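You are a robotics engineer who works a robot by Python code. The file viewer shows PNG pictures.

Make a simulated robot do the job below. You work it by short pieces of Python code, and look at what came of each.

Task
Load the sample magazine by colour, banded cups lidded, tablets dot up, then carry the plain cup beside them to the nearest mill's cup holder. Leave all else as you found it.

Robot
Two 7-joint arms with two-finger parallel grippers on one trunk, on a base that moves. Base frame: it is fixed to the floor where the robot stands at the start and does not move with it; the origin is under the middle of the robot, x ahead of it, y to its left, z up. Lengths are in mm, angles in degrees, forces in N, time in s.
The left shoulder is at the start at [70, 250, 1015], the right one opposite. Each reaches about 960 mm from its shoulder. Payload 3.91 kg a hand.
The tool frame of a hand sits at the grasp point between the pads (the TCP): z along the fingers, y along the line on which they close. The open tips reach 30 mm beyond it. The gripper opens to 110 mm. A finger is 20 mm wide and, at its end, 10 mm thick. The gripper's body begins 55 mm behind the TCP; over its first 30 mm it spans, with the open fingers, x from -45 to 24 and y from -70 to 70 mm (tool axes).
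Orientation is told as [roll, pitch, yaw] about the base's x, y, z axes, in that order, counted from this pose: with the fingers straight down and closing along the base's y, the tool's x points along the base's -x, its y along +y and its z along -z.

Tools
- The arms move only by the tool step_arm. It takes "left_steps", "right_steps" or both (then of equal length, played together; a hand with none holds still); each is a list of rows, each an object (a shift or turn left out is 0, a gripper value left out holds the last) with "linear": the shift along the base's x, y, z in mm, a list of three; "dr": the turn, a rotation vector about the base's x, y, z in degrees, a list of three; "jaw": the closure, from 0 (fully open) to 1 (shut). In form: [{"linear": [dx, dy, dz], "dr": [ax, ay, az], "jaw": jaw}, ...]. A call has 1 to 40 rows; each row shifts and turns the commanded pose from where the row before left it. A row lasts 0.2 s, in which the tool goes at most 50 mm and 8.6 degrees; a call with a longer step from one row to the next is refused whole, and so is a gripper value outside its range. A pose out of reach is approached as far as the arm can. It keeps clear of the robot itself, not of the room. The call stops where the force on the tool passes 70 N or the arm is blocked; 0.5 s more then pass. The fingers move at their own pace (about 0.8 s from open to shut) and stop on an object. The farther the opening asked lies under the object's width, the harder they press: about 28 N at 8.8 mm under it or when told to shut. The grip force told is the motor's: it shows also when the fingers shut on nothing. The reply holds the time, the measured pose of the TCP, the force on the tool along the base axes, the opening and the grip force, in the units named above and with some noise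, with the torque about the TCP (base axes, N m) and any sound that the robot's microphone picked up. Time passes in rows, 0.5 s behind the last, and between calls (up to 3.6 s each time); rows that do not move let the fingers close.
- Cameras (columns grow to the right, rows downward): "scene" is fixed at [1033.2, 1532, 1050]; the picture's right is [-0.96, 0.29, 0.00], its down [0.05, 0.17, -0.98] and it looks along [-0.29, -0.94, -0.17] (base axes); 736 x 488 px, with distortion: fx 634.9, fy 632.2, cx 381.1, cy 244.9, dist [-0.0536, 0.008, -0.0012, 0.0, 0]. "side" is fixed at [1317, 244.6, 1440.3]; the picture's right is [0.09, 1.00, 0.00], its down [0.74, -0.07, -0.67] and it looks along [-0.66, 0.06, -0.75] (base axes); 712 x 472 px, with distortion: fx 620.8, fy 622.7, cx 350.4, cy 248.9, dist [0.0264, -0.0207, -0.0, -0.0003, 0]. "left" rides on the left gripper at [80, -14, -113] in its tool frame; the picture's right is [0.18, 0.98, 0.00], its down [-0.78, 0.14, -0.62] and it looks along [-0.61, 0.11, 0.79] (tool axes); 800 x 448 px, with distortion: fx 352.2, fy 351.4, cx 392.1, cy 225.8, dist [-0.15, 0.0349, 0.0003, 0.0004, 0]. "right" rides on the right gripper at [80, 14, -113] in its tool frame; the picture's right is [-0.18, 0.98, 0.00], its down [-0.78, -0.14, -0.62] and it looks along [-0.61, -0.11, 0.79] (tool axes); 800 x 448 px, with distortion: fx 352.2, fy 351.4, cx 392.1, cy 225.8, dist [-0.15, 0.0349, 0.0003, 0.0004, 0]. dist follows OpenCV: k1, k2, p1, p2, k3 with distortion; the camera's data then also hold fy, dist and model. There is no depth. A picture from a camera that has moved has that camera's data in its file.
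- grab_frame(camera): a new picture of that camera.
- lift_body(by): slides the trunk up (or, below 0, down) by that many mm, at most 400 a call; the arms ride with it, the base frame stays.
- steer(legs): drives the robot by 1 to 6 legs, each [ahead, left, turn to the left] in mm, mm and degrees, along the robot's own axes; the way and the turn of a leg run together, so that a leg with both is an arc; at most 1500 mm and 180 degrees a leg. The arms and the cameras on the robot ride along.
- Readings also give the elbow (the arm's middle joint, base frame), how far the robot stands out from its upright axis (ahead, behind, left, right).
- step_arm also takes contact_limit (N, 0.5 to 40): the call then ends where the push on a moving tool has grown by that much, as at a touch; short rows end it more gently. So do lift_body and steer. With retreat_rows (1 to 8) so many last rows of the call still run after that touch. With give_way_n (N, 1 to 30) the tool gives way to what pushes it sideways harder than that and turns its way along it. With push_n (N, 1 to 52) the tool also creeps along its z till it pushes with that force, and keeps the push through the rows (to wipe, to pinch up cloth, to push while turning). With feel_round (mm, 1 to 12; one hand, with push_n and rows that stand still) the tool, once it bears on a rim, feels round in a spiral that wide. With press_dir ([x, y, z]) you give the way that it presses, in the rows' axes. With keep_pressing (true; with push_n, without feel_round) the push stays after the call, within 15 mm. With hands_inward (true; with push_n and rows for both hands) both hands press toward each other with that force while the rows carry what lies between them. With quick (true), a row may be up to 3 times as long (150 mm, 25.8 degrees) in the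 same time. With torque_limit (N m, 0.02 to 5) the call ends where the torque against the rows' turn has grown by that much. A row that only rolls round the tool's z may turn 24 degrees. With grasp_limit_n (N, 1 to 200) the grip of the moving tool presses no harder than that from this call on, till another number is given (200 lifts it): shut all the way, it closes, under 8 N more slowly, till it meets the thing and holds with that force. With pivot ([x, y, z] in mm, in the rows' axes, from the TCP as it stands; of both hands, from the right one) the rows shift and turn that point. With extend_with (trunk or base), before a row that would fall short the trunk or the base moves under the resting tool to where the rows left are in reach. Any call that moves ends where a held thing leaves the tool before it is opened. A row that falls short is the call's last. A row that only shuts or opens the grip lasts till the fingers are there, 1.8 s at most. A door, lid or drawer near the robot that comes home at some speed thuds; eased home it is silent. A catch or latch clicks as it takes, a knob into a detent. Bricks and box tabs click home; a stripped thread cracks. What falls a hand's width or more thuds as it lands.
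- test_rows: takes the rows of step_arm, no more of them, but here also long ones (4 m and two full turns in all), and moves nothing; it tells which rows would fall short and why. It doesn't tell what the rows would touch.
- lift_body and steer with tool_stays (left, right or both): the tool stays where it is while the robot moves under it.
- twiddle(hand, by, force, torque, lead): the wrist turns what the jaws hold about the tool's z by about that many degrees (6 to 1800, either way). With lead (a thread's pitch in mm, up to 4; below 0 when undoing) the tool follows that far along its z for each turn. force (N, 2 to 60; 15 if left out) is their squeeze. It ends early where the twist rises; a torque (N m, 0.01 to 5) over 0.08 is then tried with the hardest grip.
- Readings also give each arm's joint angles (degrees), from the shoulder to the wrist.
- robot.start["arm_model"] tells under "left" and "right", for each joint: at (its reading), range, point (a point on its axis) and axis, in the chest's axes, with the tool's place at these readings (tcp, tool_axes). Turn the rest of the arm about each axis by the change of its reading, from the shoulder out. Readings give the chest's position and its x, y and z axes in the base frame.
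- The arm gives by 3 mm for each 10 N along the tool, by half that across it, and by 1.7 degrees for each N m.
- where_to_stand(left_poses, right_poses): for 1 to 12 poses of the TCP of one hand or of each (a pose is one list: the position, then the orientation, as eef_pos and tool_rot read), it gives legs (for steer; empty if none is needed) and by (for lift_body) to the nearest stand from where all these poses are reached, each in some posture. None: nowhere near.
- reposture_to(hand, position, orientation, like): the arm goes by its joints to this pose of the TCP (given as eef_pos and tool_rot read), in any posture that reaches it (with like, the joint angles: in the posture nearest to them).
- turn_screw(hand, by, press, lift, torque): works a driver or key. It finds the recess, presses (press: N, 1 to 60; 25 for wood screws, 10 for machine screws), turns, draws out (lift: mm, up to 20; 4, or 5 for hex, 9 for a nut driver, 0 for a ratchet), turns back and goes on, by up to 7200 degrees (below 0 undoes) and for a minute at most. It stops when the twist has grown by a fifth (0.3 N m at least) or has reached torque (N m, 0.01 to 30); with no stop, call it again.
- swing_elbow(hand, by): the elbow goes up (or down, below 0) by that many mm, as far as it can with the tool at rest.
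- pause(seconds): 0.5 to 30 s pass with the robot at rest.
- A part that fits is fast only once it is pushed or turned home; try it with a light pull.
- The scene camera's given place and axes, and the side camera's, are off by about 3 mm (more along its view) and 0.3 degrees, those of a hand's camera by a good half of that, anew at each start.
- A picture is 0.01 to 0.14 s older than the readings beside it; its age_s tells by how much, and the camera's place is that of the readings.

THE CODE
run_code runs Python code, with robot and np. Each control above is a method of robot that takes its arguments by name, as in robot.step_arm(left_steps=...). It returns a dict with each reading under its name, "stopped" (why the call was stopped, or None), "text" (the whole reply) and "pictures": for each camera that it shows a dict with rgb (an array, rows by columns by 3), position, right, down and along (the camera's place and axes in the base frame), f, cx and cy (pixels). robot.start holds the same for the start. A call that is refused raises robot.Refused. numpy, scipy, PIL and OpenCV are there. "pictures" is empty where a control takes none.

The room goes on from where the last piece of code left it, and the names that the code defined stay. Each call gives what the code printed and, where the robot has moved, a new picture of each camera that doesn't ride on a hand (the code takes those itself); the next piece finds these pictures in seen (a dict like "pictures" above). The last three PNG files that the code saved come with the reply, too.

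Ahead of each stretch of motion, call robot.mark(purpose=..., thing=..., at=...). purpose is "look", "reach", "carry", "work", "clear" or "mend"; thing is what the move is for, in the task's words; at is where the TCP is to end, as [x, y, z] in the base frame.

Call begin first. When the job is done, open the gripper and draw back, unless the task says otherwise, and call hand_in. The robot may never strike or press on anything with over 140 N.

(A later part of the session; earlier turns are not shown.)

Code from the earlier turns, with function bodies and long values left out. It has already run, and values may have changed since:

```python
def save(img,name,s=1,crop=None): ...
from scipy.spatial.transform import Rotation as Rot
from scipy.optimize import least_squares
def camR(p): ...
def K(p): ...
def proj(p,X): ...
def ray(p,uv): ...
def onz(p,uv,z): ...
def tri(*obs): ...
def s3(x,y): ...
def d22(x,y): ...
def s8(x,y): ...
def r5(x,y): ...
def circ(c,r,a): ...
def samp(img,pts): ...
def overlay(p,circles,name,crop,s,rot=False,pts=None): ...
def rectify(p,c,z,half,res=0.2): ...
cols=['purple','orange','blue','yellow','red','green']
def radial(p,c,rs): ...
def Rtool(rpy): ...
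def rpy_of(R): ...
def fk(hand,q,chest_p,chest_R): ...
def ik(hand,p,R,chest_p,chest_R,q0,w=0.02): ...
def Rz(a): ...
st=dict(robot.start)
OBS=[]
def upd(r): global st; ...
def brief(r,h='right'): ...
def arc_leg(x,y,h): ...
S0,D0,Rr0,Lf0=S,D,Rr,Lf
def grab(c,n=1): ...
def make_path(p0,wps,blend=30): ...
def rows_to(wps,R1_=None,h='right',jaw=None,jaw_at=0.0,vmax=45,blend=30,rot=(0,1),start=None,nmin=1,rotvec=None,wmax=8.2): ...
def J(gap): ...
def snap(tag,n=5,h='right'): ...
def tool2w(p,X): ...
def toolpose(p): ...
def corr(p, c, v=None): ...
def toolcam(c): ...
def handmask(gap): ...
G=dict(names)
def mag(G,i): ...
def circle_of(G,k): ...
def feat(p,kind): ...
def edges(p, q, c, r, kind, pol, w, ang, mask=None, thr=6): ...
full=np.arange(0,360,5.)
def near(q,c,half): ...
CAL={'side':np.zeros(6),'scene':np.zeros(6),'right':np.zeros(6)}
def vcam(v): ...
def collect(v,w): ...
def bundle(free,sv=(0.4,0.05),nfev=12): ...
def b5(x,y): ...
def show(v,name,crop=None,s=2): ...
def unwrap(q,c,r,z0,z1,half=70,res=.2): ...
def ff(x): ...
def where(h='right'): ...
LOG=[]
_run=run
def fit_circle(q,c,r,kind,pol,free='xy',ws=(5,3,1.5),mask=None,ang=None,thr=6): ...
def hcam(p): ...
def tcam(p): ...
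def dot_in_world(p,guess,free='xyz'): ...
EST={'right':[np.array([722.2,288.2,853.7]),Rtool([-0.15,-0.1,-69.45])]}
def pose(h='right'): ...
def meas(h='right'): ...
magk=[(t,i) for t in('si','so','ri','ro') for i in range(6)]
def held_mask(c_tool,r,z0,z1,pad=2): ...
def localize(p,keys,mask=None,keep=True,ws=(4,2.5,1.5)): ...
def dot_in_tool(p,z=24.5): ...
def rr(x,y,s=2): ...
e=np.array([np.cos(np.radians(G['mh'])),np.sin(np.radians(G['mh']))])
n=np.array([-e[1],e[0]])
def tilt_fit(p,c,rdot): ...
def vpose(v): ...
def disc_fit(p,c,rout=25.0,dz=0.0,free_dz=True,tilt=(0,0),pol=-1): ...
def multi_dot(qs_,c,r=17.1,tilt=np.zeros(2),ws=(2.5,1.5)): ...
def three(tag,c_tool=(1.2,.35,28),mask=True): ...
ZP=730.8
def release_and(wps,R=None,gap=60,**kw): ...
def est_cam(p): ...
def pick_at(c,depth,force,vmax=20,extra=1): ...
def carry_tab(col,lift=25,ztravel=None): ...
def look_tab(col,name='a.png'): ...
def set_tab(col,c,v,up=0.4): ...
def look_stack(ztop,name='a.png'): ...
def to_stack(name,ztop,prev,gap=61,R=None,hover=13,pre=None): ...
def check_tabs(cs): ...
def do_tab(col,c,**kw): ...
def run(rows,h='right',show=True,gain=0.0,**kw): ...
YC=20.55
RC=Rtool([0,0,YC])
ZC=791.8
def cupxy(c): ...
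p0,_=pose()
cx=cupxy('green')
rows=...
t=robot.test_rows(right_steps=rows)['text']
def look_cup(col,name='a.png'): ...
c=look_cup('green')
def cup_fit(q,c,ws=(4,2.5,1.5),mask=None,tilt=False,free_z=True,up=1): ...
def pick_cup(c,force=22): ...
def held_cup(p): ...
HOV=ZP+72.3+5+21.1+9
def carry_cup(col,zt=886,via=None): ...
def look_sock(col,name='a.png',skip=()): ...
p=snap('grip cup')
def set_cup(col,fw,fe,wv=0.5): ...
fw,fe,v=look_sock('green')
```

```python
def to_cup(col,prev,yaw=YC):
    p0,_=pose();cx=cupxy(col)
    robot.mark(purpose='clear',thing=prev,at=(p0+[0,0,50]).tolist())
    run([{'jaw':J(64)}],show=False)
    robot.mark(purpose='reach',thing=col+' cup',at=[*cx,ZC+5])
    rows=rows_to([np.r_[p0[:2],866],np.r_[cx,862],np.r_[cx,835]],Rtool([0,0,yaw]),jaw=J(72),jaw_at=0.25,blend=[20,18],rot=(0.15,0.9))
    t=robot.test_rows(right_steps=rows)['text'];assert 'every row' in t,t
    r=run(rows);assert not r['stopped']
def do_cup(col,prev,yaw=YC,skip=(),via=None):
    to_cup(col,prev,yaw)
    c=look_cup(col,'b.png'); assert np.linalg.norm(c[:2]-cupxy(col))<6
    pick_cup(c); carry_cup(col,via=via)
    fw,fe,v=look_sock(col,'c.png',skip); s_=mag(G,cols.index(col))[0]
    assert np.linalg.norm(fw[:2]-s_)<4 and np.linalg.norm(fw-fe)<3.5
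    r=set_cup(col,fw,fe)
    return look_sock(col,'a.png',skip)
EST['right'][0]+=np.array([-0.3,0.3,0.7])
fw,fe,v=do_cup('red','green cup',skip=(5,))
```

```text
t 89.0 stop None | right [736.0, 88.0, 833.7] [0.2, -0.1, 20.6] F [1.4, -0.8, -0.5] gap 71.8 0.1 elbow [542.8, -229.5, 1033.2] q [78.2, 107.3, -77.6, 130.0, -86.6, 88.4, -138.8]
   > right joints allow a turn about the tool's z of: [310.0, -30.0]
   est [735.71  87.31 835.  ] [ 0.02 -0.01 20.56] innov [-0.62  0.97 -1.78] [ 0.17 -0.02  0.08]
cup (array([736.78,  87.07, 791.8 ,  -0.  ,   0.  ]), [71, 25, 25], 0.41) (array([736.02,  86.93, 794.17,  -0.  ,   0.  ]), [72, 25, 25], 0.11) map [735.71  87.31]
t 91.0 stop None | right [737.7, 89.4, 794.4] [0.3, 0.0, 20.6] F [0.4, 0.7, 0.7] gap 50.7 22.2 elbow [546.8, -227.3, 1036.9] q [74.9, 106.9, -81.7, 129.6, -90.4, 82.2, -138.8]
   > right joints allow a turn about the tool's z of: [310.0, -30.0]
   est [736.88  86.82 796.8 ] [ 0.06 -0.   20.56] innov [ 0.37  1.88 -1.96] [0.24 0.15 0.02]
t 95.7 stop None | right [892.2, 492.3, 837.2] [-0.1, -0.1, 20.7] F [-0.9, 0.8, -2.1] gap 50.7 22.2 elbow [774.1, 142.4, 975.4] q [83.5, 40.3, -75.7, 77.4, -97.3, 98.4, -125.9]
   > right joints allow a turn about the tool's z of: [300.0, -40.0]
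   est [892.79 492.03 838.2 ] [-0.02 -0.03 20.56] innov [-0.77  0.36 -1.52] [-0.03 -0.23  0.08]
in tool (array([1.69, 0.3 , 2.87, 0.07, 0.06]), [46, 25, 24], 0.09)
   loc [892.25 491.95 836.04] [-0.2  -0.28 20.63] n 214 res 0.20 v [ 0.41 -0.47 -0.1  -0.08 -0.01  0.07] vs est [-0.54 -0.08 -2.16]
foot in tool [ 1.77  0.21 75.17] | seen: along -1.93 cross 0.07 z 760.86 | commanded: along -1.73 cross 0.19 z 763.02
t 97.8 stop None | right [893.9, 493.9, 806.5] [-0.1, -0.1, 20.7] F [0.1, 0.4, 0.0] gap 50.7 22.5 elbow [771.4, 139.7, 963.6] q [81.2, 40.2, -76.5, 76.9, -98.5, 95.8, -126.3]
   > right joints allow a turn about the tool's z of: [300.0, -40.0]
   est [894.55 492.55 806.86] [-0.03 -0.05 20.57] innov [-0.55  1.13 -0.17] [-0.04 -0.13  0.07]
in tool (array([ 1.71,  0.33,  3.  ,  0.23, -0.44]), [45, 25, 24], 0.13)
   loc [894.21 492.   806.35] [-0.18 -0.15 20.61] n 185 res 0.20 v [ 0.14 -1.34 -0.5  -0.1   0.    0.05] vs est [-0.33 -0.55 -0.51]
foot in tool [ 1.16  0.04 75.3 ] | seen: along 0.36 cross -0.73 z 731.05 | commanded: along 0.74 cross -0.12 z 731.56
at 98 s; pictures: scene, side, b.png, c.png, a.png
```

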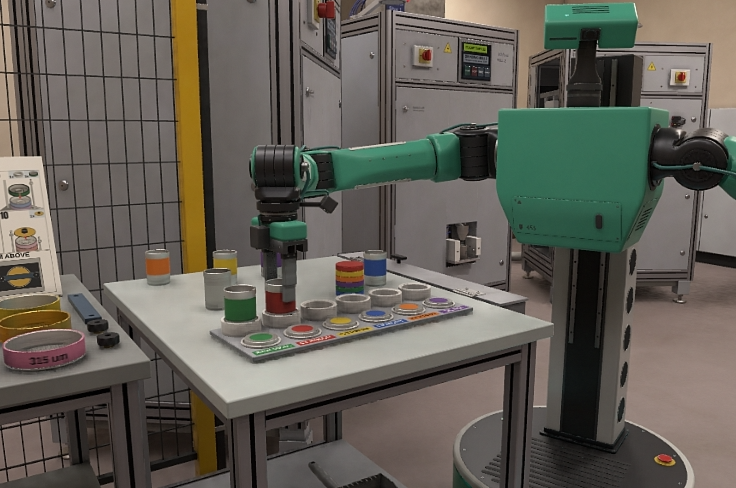

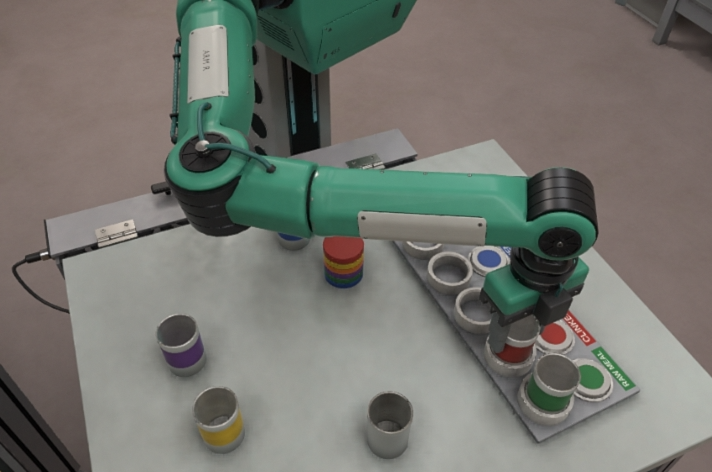

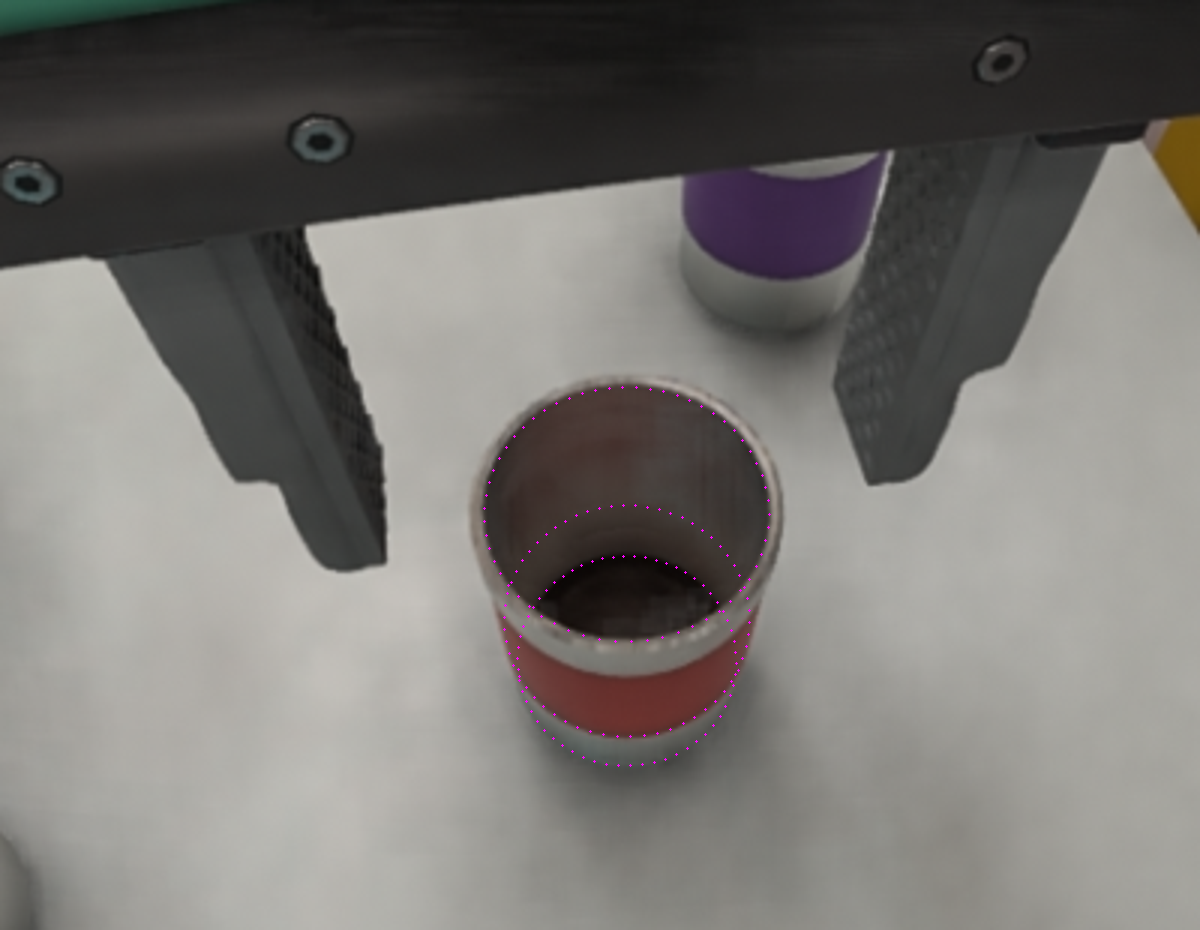

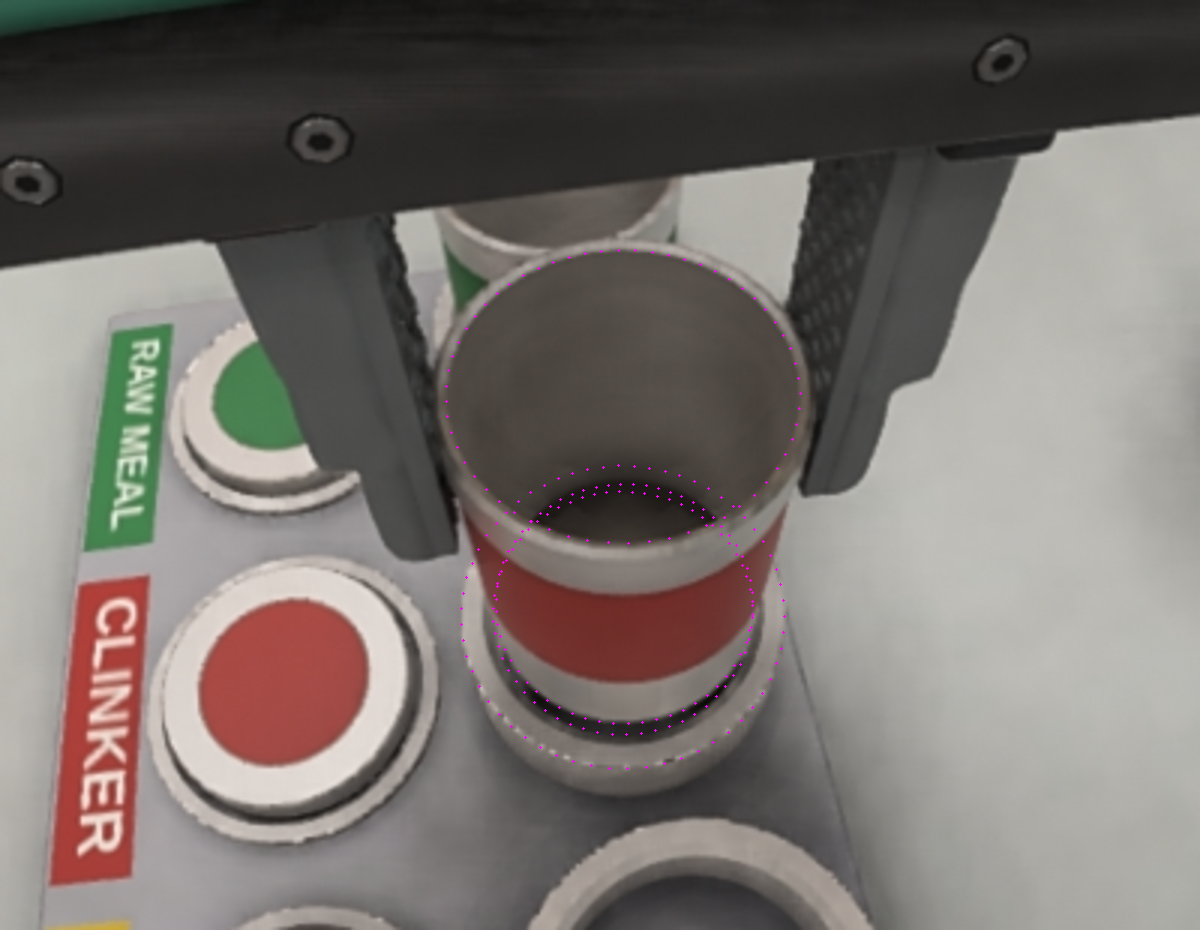

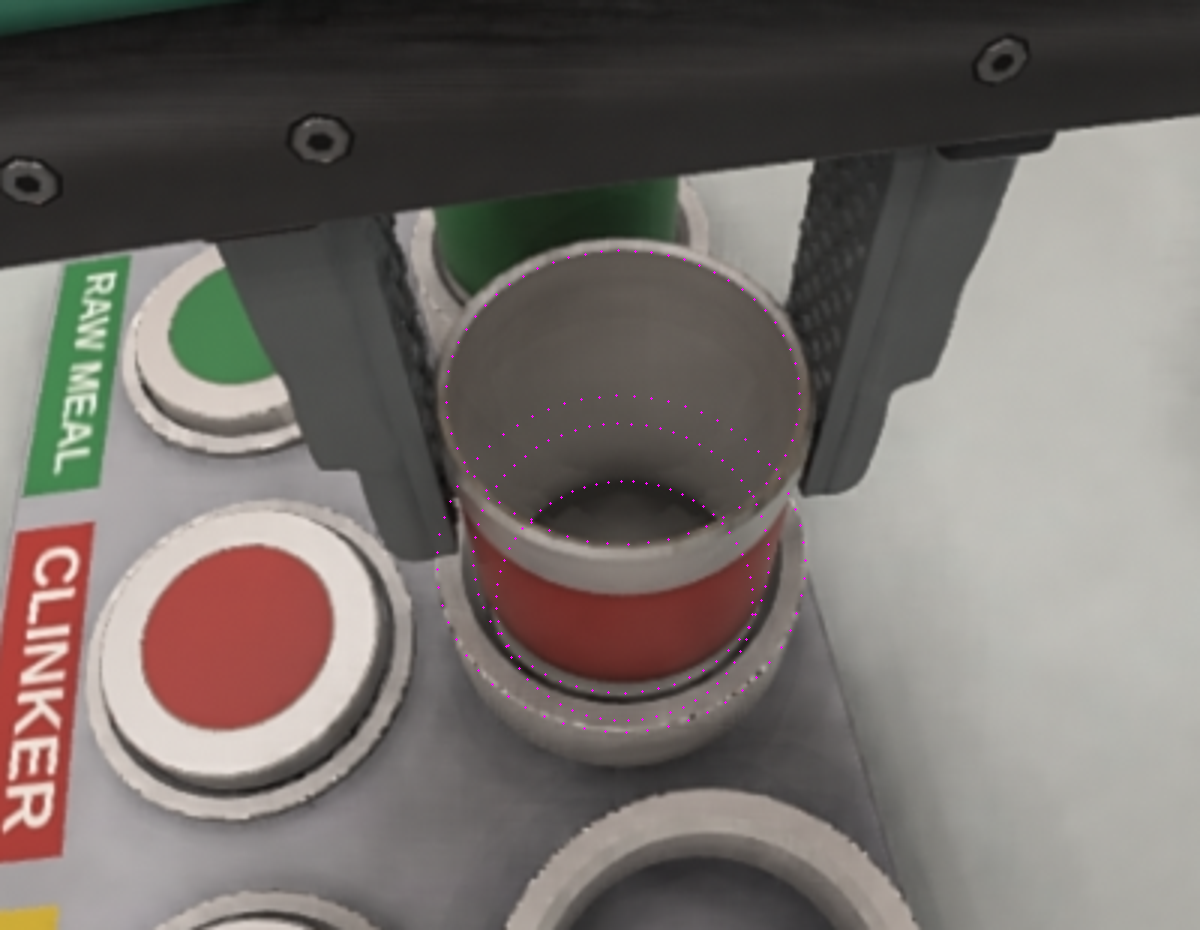

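```python
EST['right'][0]+=np.array([-0.15,-0.15,-0.5])
fw,fe,v=do_cup('yellow','red cup',yaw=5,skip=(4,5))
```

```text
t 102.2 stop None | right [963.3, 122.3, 835.2] [0.3, 0.0, 5.2] F [0.7, 0.3, -0.1] gap 71.7 0.1 elbow [680.2, -122.7, 998.5] q [74.7, 81.1, -70.8, 86.9, -92.4, 93.6, -141.1]
   > right joints allow a turn about the tool's z of: [310.0, -30.0]
   est [963.04 121.69 835.  ] [ 0.04 -0.01  5.03] innov [ 0.46  0.85 -0.01] [ 0.26 -0.02  0.21]
cup (array([962.71, 122.08, 791.8 ,  -0.  ,   0.  ]), [66, 25, 25], 0.27) (array([962.26, 122.11, 793.16,  -0.  ,  -0.  ]), [64, 25, 25], 0.11) map [963.04 121.69]
t 104.4 stop None | right [963.9, 121.8, 796.6] [0.0, -0.1, 4.7] F [-0.7, -0.1, 0.1] gap 50.5 22.4 elbow [681.9, -124.2, 995.1] q [71.1, 81.0, -72.2, 86.8, -92.9, 88.8, -140.6]
   > right joints allow a turn about the tool's z of: [310.0, -30.0]
   est [962.73 121.81 796.8 ] [ 0.03 -0.02  4.98] innov [ 0.9  -0.08  0.06] [-0.07 -0.09 -0.33]
t 108.8 stop None | right [823.4, 464.5, 838.8] [0.2, 0.0, 20.6] F [1.0, 0.7, -2.0] gap 50.5 22.2 elbow [773.7, 98.1, 971.0] q [81.0, 46.1, -74.4, 93.9, -95.8, 99.2, -115.3]
   > right joints allow a turn about the tool's z of: [290.0, -50.0]
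   est [823.56 466.04 838.2 ] [ 0.02 -0.   20.56] innov [ 0.44 -1.24  0.61] [0.13 0.03 0.06]
in tool (array([-0.12,  0.29,  3.89, -0.12,  0.34]), [44, 25, 25], 0.07)
   loc [823.9  465.   837.98] [ 0.06  0.04 20.66] n 238 res 0.19 v [-0.55 -0.13 -0.75 -0.02  0.06  0.05] vs est [ 0.34 -1.04 -0.22]
foot in tool [ 0.31  0.44 76.18] | seen: along -0.40 cross -0.57 z 761.80 | commanded: along -0.31 cross 0.46 z 762.02
t 111.1 stop None | right [824.1, 467.5, 807.3] [0.2, 0.0, 20.6] F [-0.1, 0.3, -2.2] gap 50.5 22.5 elbow [770.0, 99.5, 959.1] q [78.6, 46.0, -75.4, 93.8, -97.6, 96.5, -115.5]
   > right joints allow a turn about the tool's z of: [290.0, -50.0]
   est [823.87 466.21 806.89] [ 0.03 -0.   20.57] innov [0.07 1.25 0.66] [0.07 0.03 0.07]
in tool (array([-0.03,  0.34,  3.98, -0.  , -0.13]), [48, 25, 25], 0.14)
   loc [823.55 466.37 807.47] [-0.07  0.03 20.7 ] n 188 res 0.18 v [-0.2  -0.98 -0.31 -0.07  0.01  0.04] vs est [-0.32  0.15  0.58]
foot in tool [-0.2   0.34 76.28] | seen: along 0.27 cross 0.56 z 731.19 | commanded: along 0.56 cross 0.43 z 730.62
at 111 s; pictures: scene, side, b.png, c.png, a.png
```

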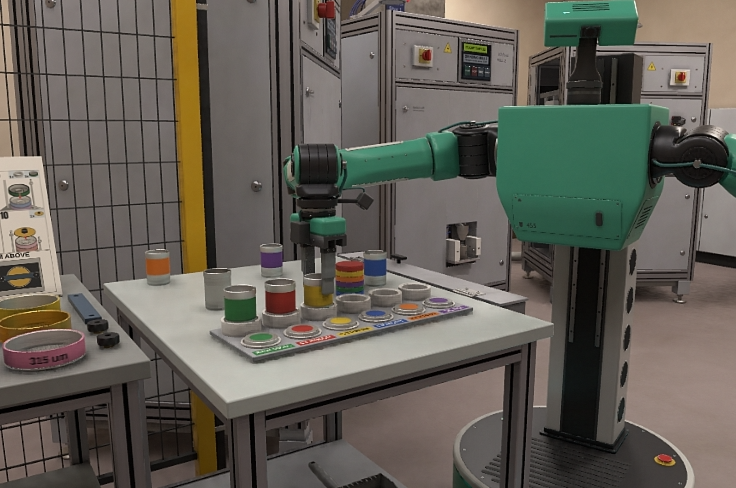

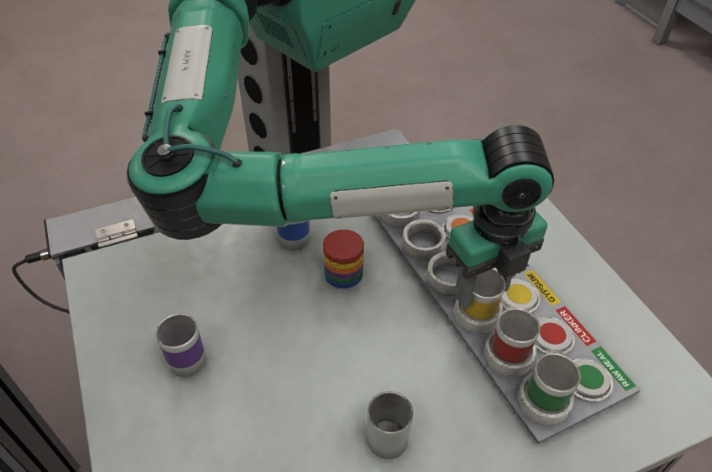

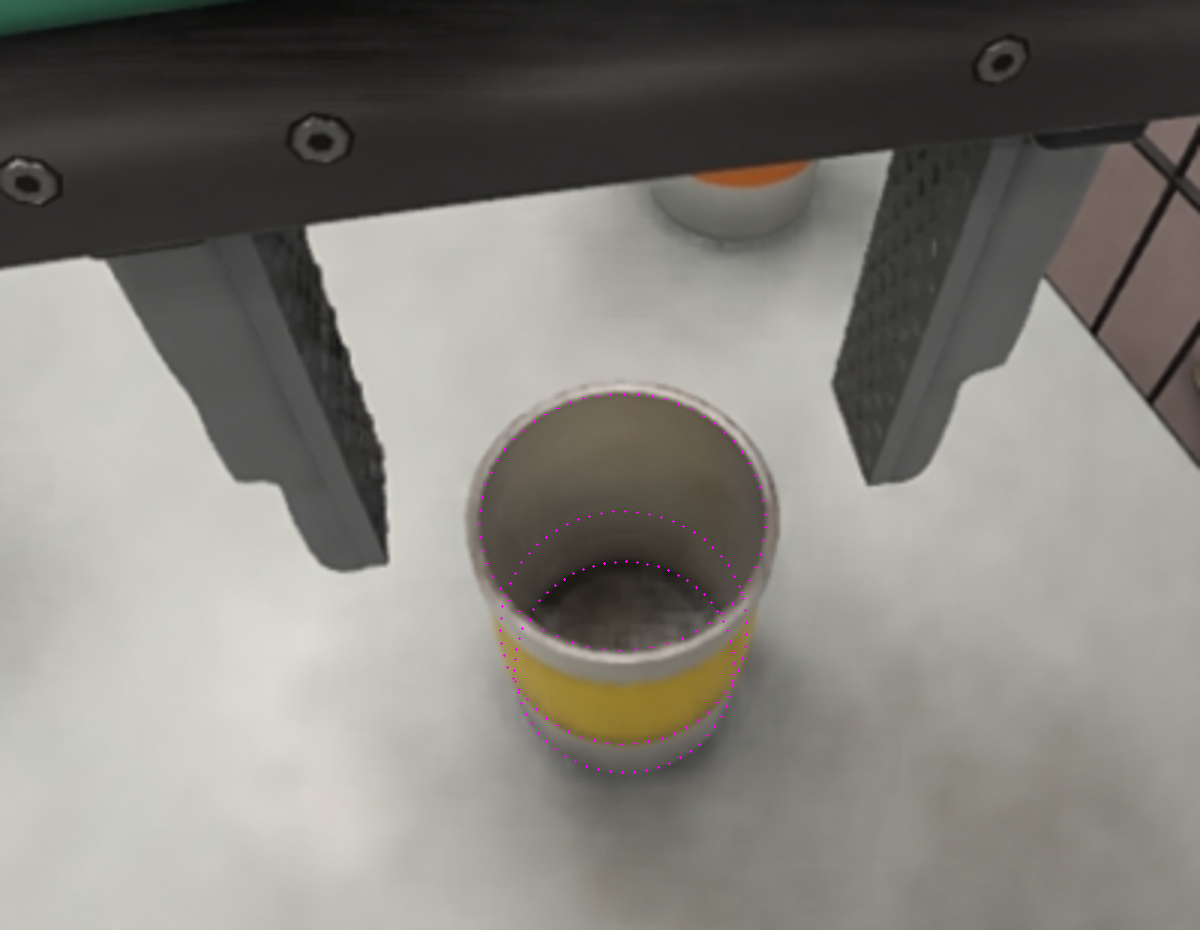

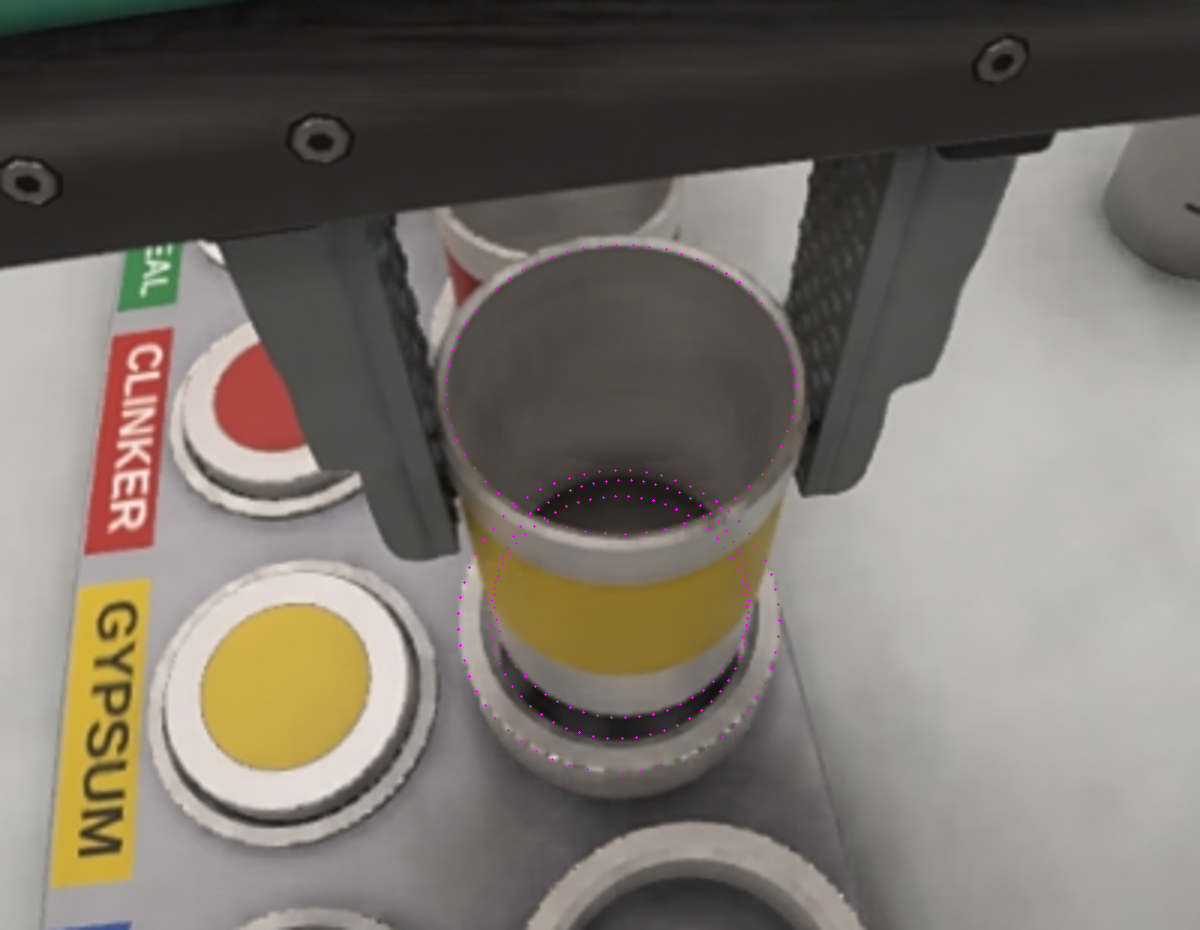

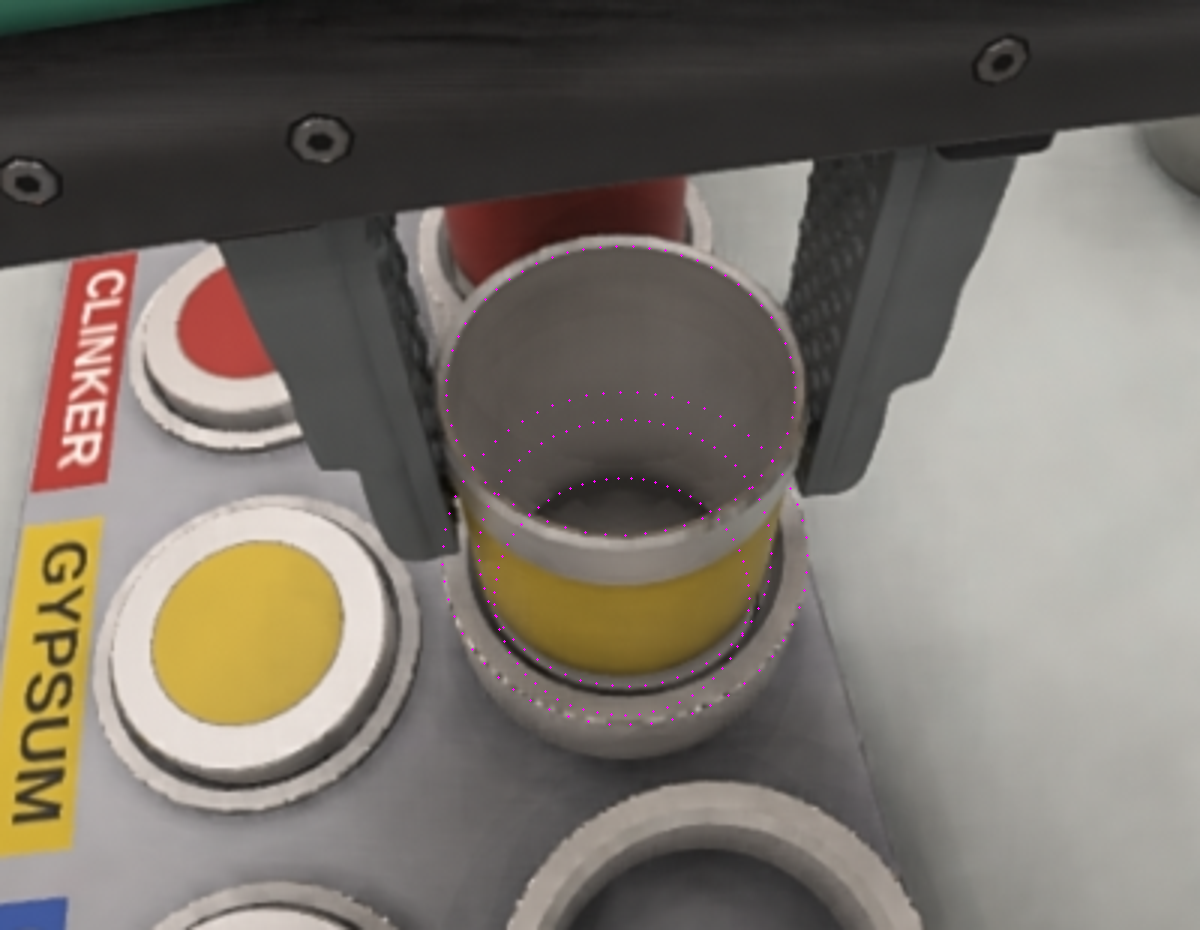

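```python
fw,fe,v=do_cup('blue','yellow cup',skip=(3,4,5))
```

```text
t 114.2 stop None | right [645.6, 217.9, 835.3] [0.1, 0.0, 20.6] F [-0.2, -0.4, 0.4] gap 71.4 0.1 elbow [658.1, -156.6, 1010.1] q [72.3, 87.4, -69.4, 143.2, -88.2, 92.3, -106.2]
   > right joints allow a turn about the tool's z of: [270.0, -60.0]
   est [646.53 216.98 835.  ] [ 0.   -0.   20.56] innov [-0.53  0.59  0.74] [ 0.04 -0.01  0.06]
cup (array([646.48, 216.76, 791.8 ,  -0.  ,   0.  ]), [69, 25, 23], 0.11) (array([646.38, 216.74, 792.04,  -0.  ,   0.  ]), [69, 25, 23], 0.11) map [646.53 216.98]
t 115.9 stop None | right [645.5, 218.0, 797.1] [0.2, 0.1, 20.6] F [0.6, -0.1, 0.1] gap 51.8 20.1 elbow [653.6, -152.4, 1007.0] q [67.4, 87.4, -72.8, 142.9, -94.9, 87.4, -106.4]
   > right joints allow a turn about the tool's z of: [270.0, -60.0]
   est [646.57 216.51 796.8 ] [ 0.03  0.01 20.57] innov [-0.83  1.11  0.39] [0.11 0.13 0.05]
t 119.1 stop None | right [755.0, 441.3, 838.8] [0.2, 0.1, 20.6] F [-0.4, -0.1, -1.9] gap 51.8 20.6 elbow [770.2, 73.6, 969.2] q [80.1, 49.9, -74.5, 107.9, -93.7, 99.3, -105.0]
   > right joints allow a turn about the tool's z of: [280.0, -60.0]
   est [754.32 440.05 838.2 ] [ 0.02  0.02 20.57] innov [-0.18  1.61  0.26] [0.09 0.15 0.13]
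in tool (array([ 0.12,  0.28,  4.84,  0.21, -0.06]), [53, 25, 25], 0.1)
   loc [754.1  440.63 837.96] [-0.06  0.09 20.72] n 225 res 0.20 v [ 0.68 -1.12 -0.23 -0.11 -0.06 -0.03] vs est [-0.23  0.58 -0.24]
foot in tool [ 0.05  0.02 77.14] | seen: along -0.18 cross 0.56 z 760.82 | commanded: along -0.07 cross 0.05 z 761.06
t 121.3 stop None | right [754.2, 440.8, 807.1] [0.2, 0.1, 20.6] F [-1.8, -0.4, -0.1] gap 51.8 20.3 elbow [768.4, 70.5, 959.0] q [77.5, 50.1, -75.7, 108.0, -96.2, 96.7, -105.3]
   > right joints allow a turn about the tool's z of: [280.0, -60.0]
   est [754.55 439.81 807.86] [ 0.04  0.03 20.58] innov [-0.5   1.04 -0.29] [0.12 0.13 0.08]
in tool (array([ 0.23,  0.31,  4.8 ,  0.23, -0.34]), [55, 25, 23], 0.13)
   loc [753.9  439.98 807.89] [ 0.11  0.08 20.69] n 182 res 0.19 v [-0.04 -0.85 -0.17 -0.03 -0.02 -0.01] vs est [-0.66  0.17  0.03]
foot in tool [-0.19  0.01 77.1 ] | seen: along -0.34 cross 0.25 z 730.79 | commanded: along 0.29 cross -0.23 z 730.76
at 121 s; pictures: scene, side, b.png, c.png, a.png
```

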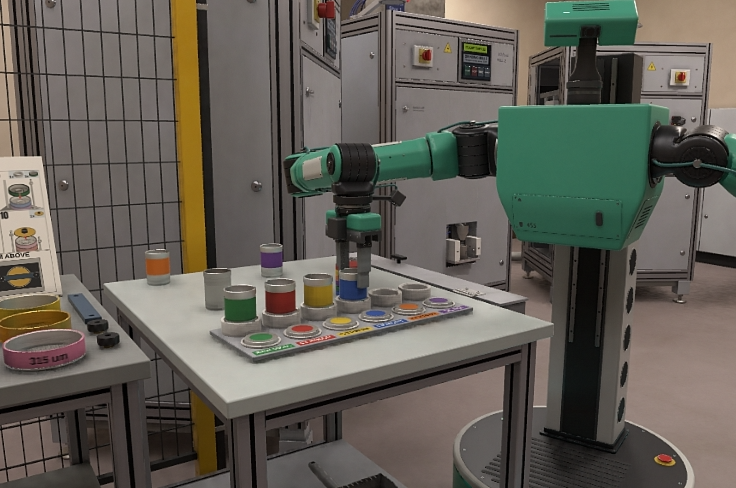

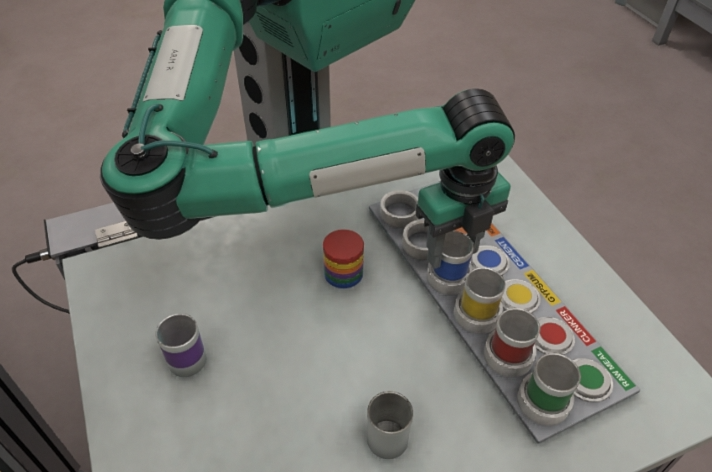

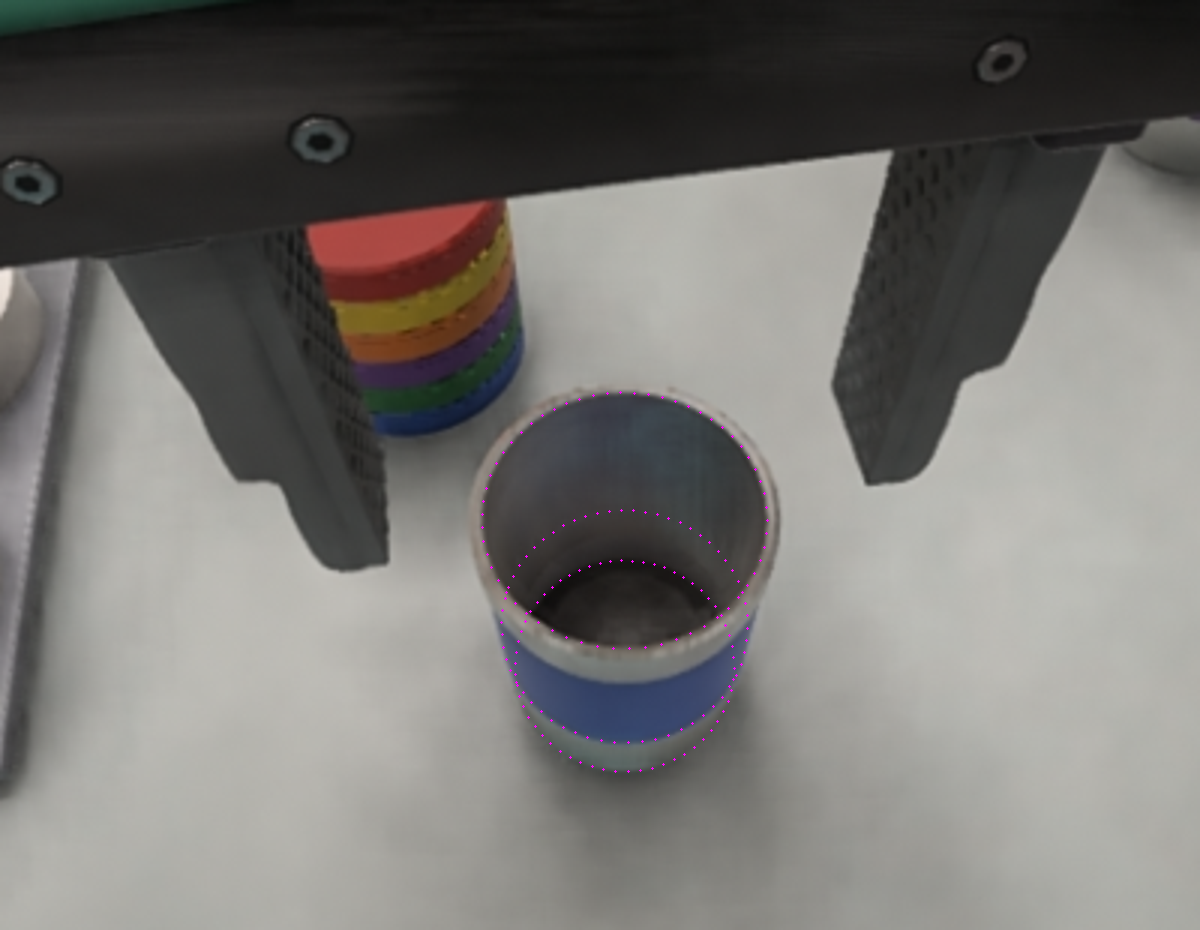

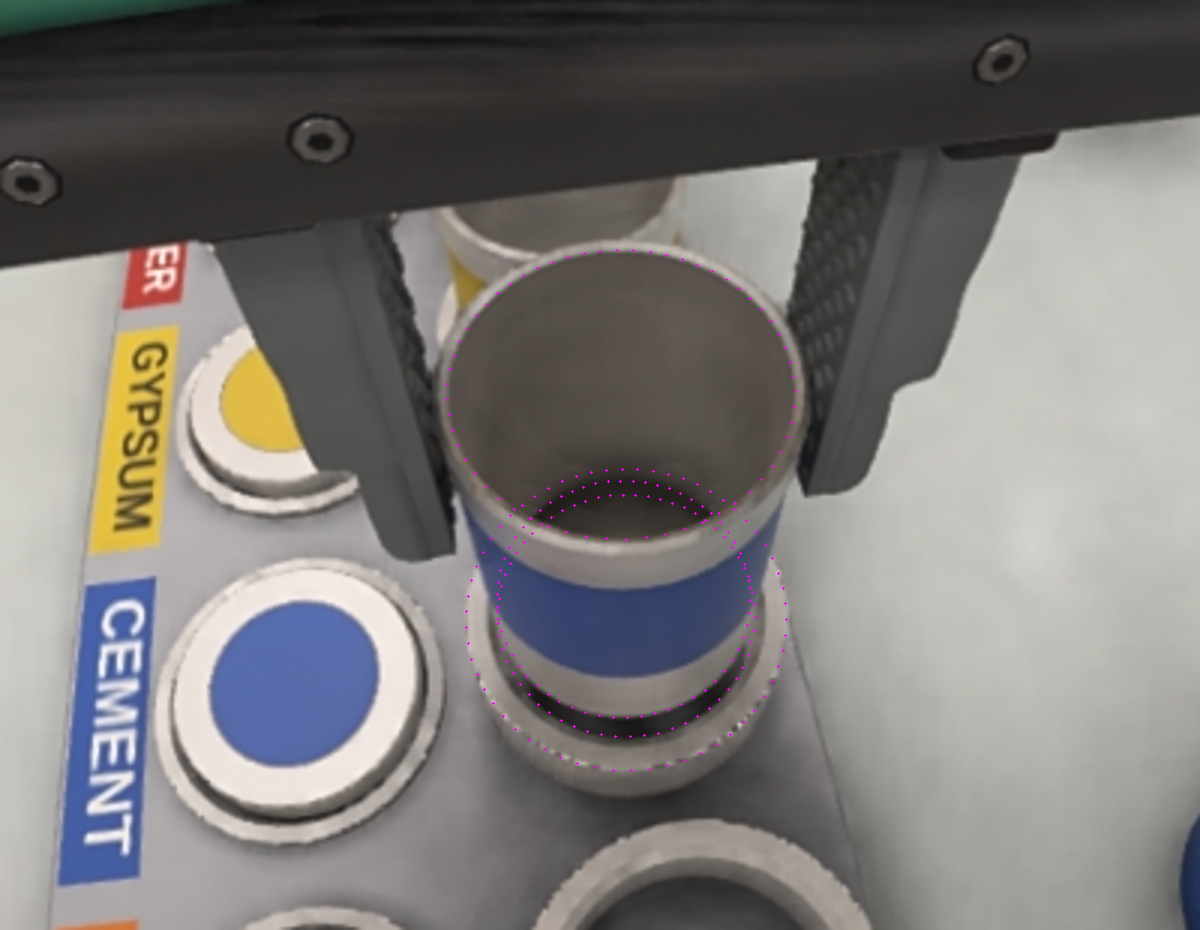

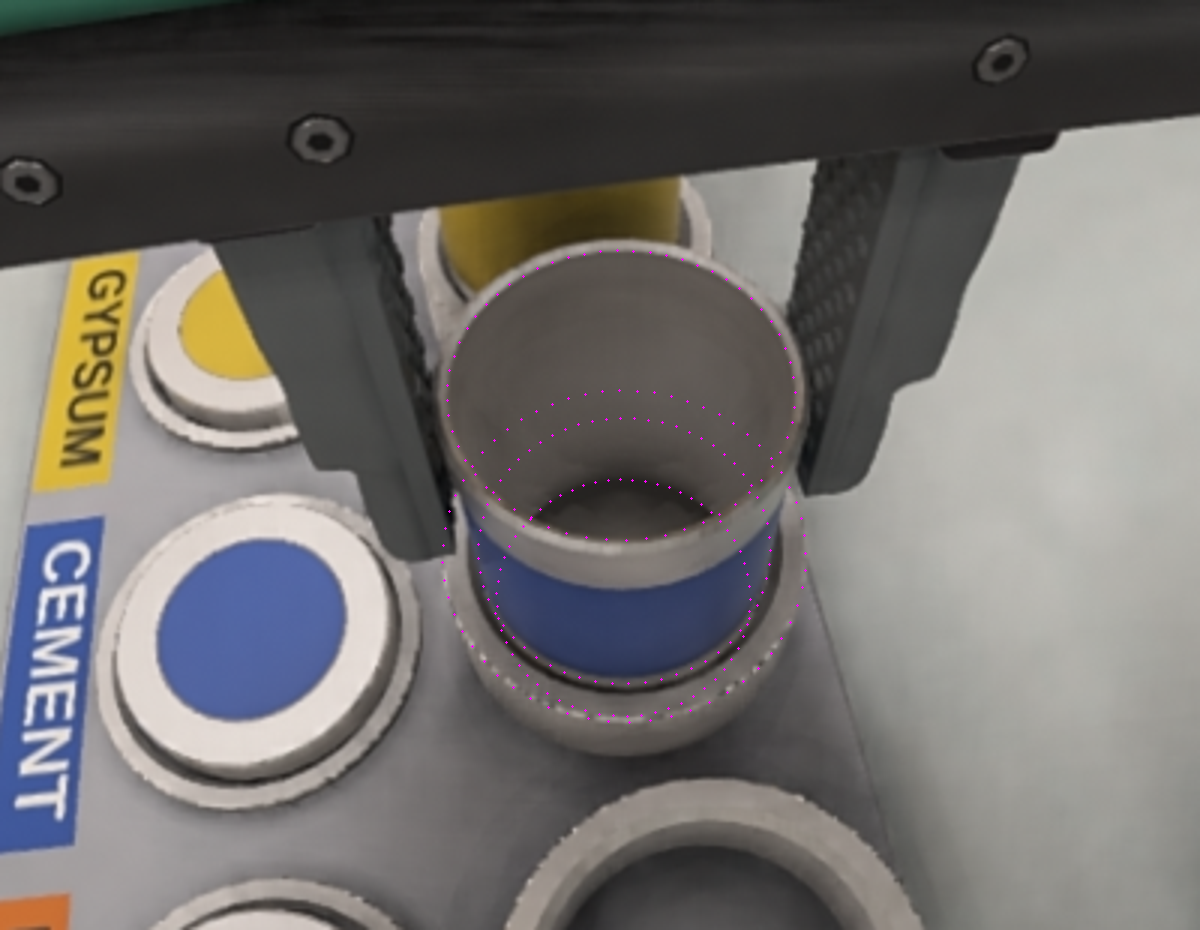

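```python
qs0=corr(S0,CAL['scene'])
print('post foot',onz(qs0,(207,478),0),'fence foot',onz(qs0,(60,487),0),onz(qs0,(160,470),60))
py=[o for o in OBS if o['tag']=='over yellow cup'][0];pr_=[o for o in OBS if o['tag']=='over red cup'][0]
save(py['rgb'][::-1,::-1],'a.png',2);save(pr_['rgb'][::-1,::-1],'b.png',2)
qh=est_cam(py);c=np.r_[cupxy('orange'),G['zb0']]
print(fit_circle(qh,c,G['rb0'],'C',-1,'xy',ws=(5,3,1.5),mask=handmask(72),ang=near(qh,c,60),thr=3))
```

```text
post foot [1026.   -328.64    0.  ] fence foot [1456.78 -390.23    0.  ] [1160.16 -305.52   60.  ]
(None, None, 0, 9)
at 121 s; pictures: a.png, b.png
```

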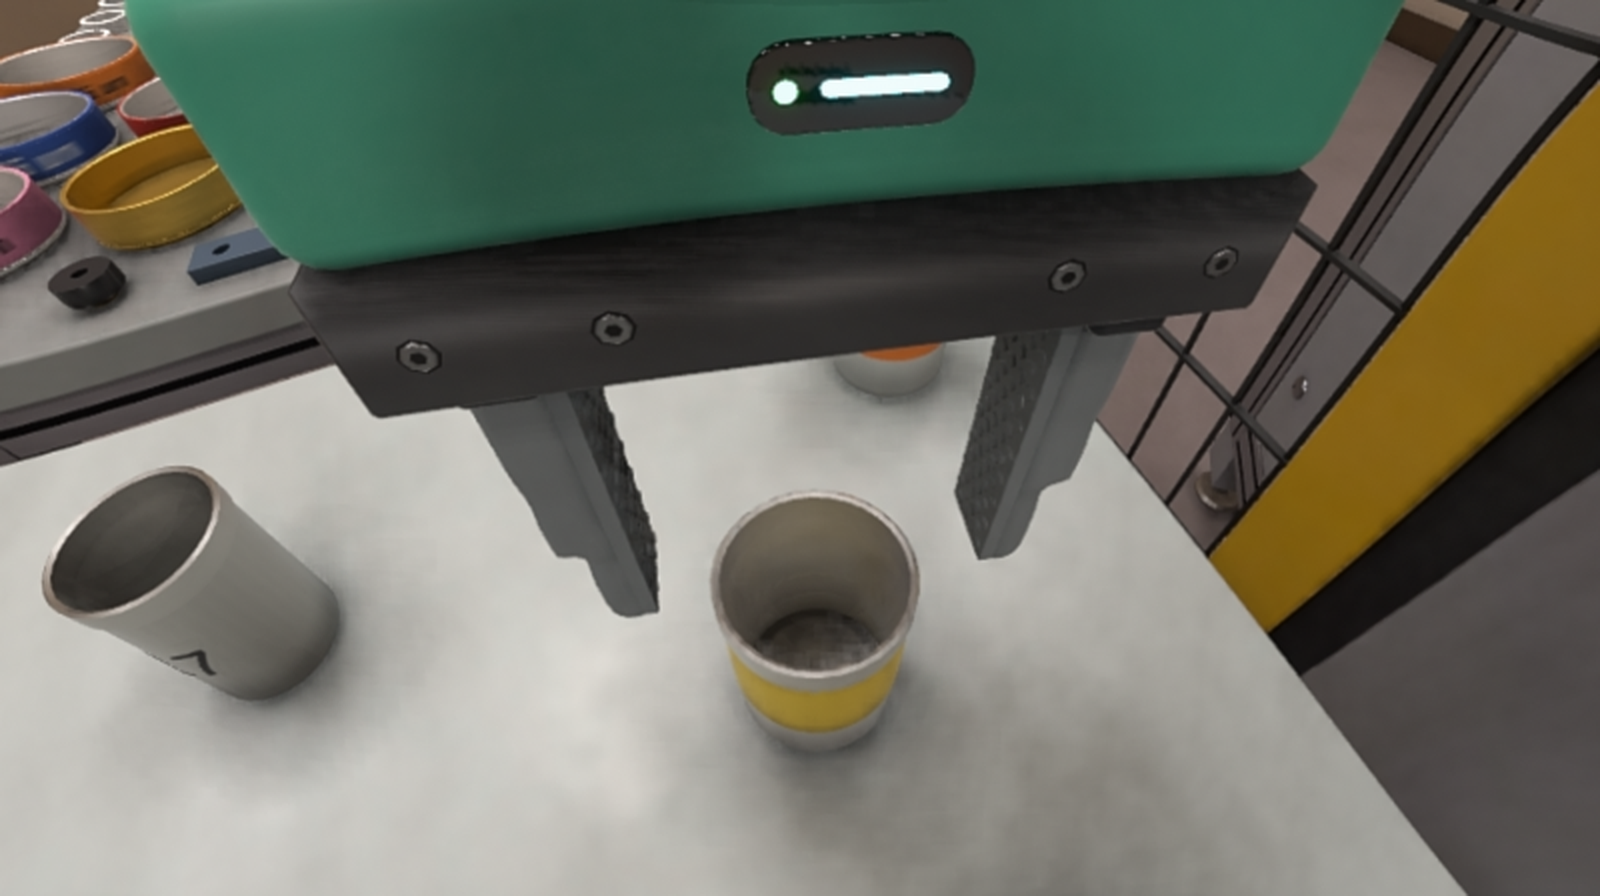

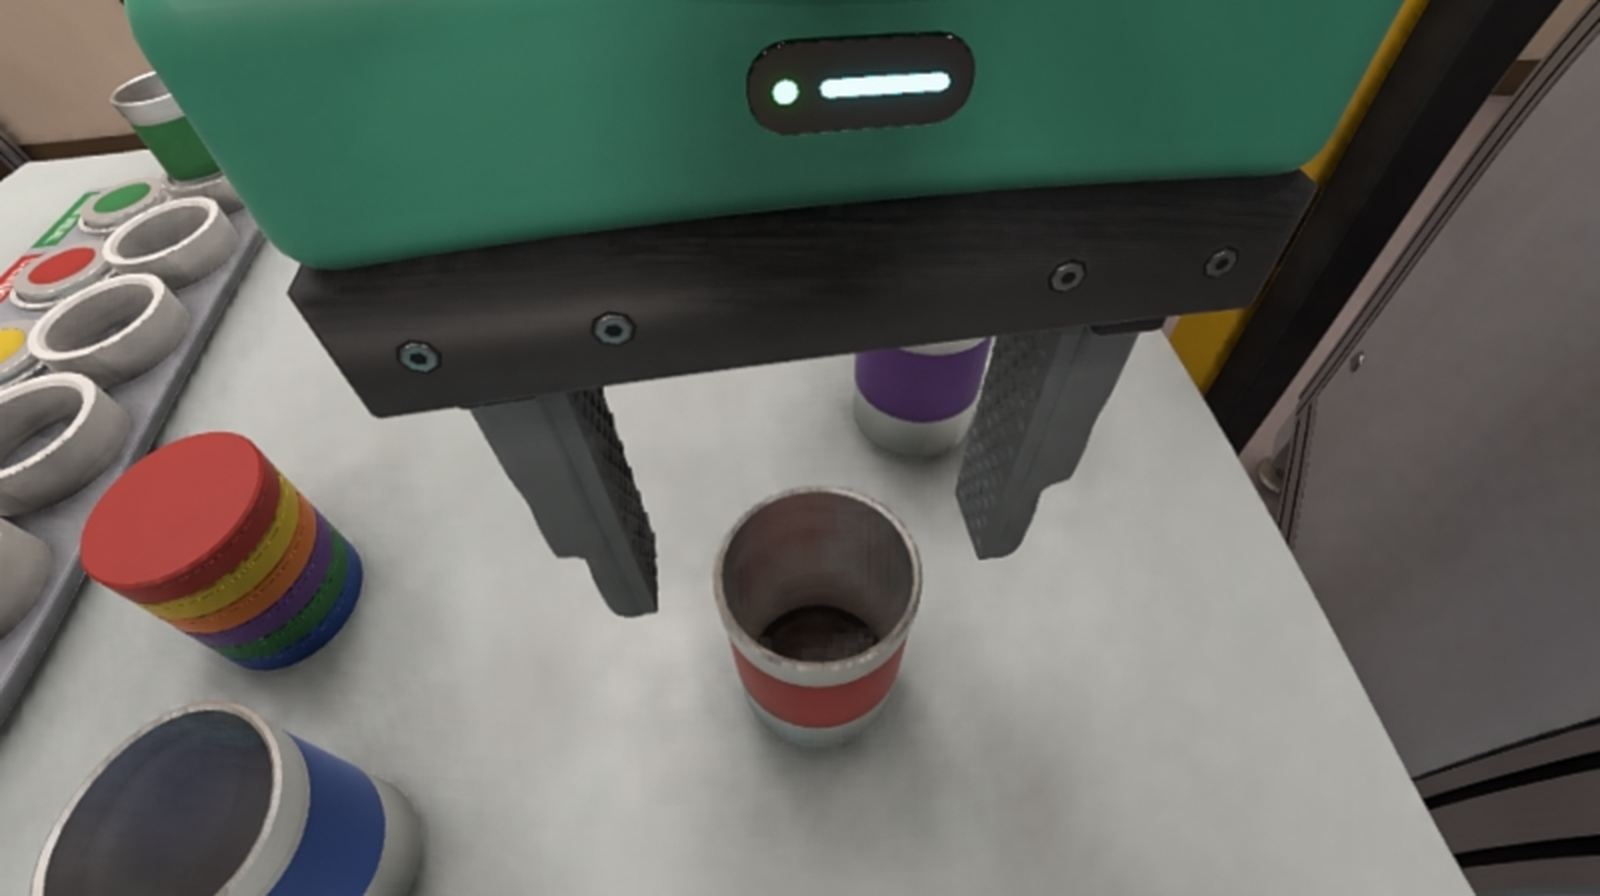

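```python
def vline(*obs):
    A_=[];b_=[]
    for q,uv in obs:
        d=ray(q,uv)[0][:2];nn=np.array([-d[1],d[0]])/np.linalg.norm(d);A_.append(nn);b_.append(nn@q['position'][:2])
    return np.linalg.lstsq(np.array(A_),np.array(b_),rcond=None)[0]
qy=est_cam(py);qr=est_cam(pr_)
print('post',vline((qs0,(205,200)),(qy,rr(1440,490))),vline((qs0,(205,200)),(qr,rr(1290,250))))
print('mill side panel edge',vline((qs0,(273,186)),(qr,rr(1510,750))),'corner',vline((qs0,(293,186)),(qr,rr(1540,860))))
for col,yw in(('purple',10),('orange',-25)):
    q,er,Jp=ik('right',np.r_[cupxy(col),800],Rtool([0,0,yw]),np.array(st['chest position']),Rz(38.9),np.array([75,80,-75,100,-92,90,-135.]));print(col,q,er,Jp[3])
```

```text
post [ 994.63 -123.14] [ 994.58 -125.05]
mill side panel edge [ 798.9 -305.3] corner [ 742.5  -295.95]
purple [  73.39   97.95  -78.62  108.43  -89.54   84.66 -140.41] 0.002872867417797447 [ 599.99 -199.15 1024.27]
orange [  81.42   62.64  -76.41   41.05  -97.25   91.05 -138.21] 0.01919668999970718 [748.19 -11.89 985.68]
at 121 s; pictures: none, as the robot has not moved
```

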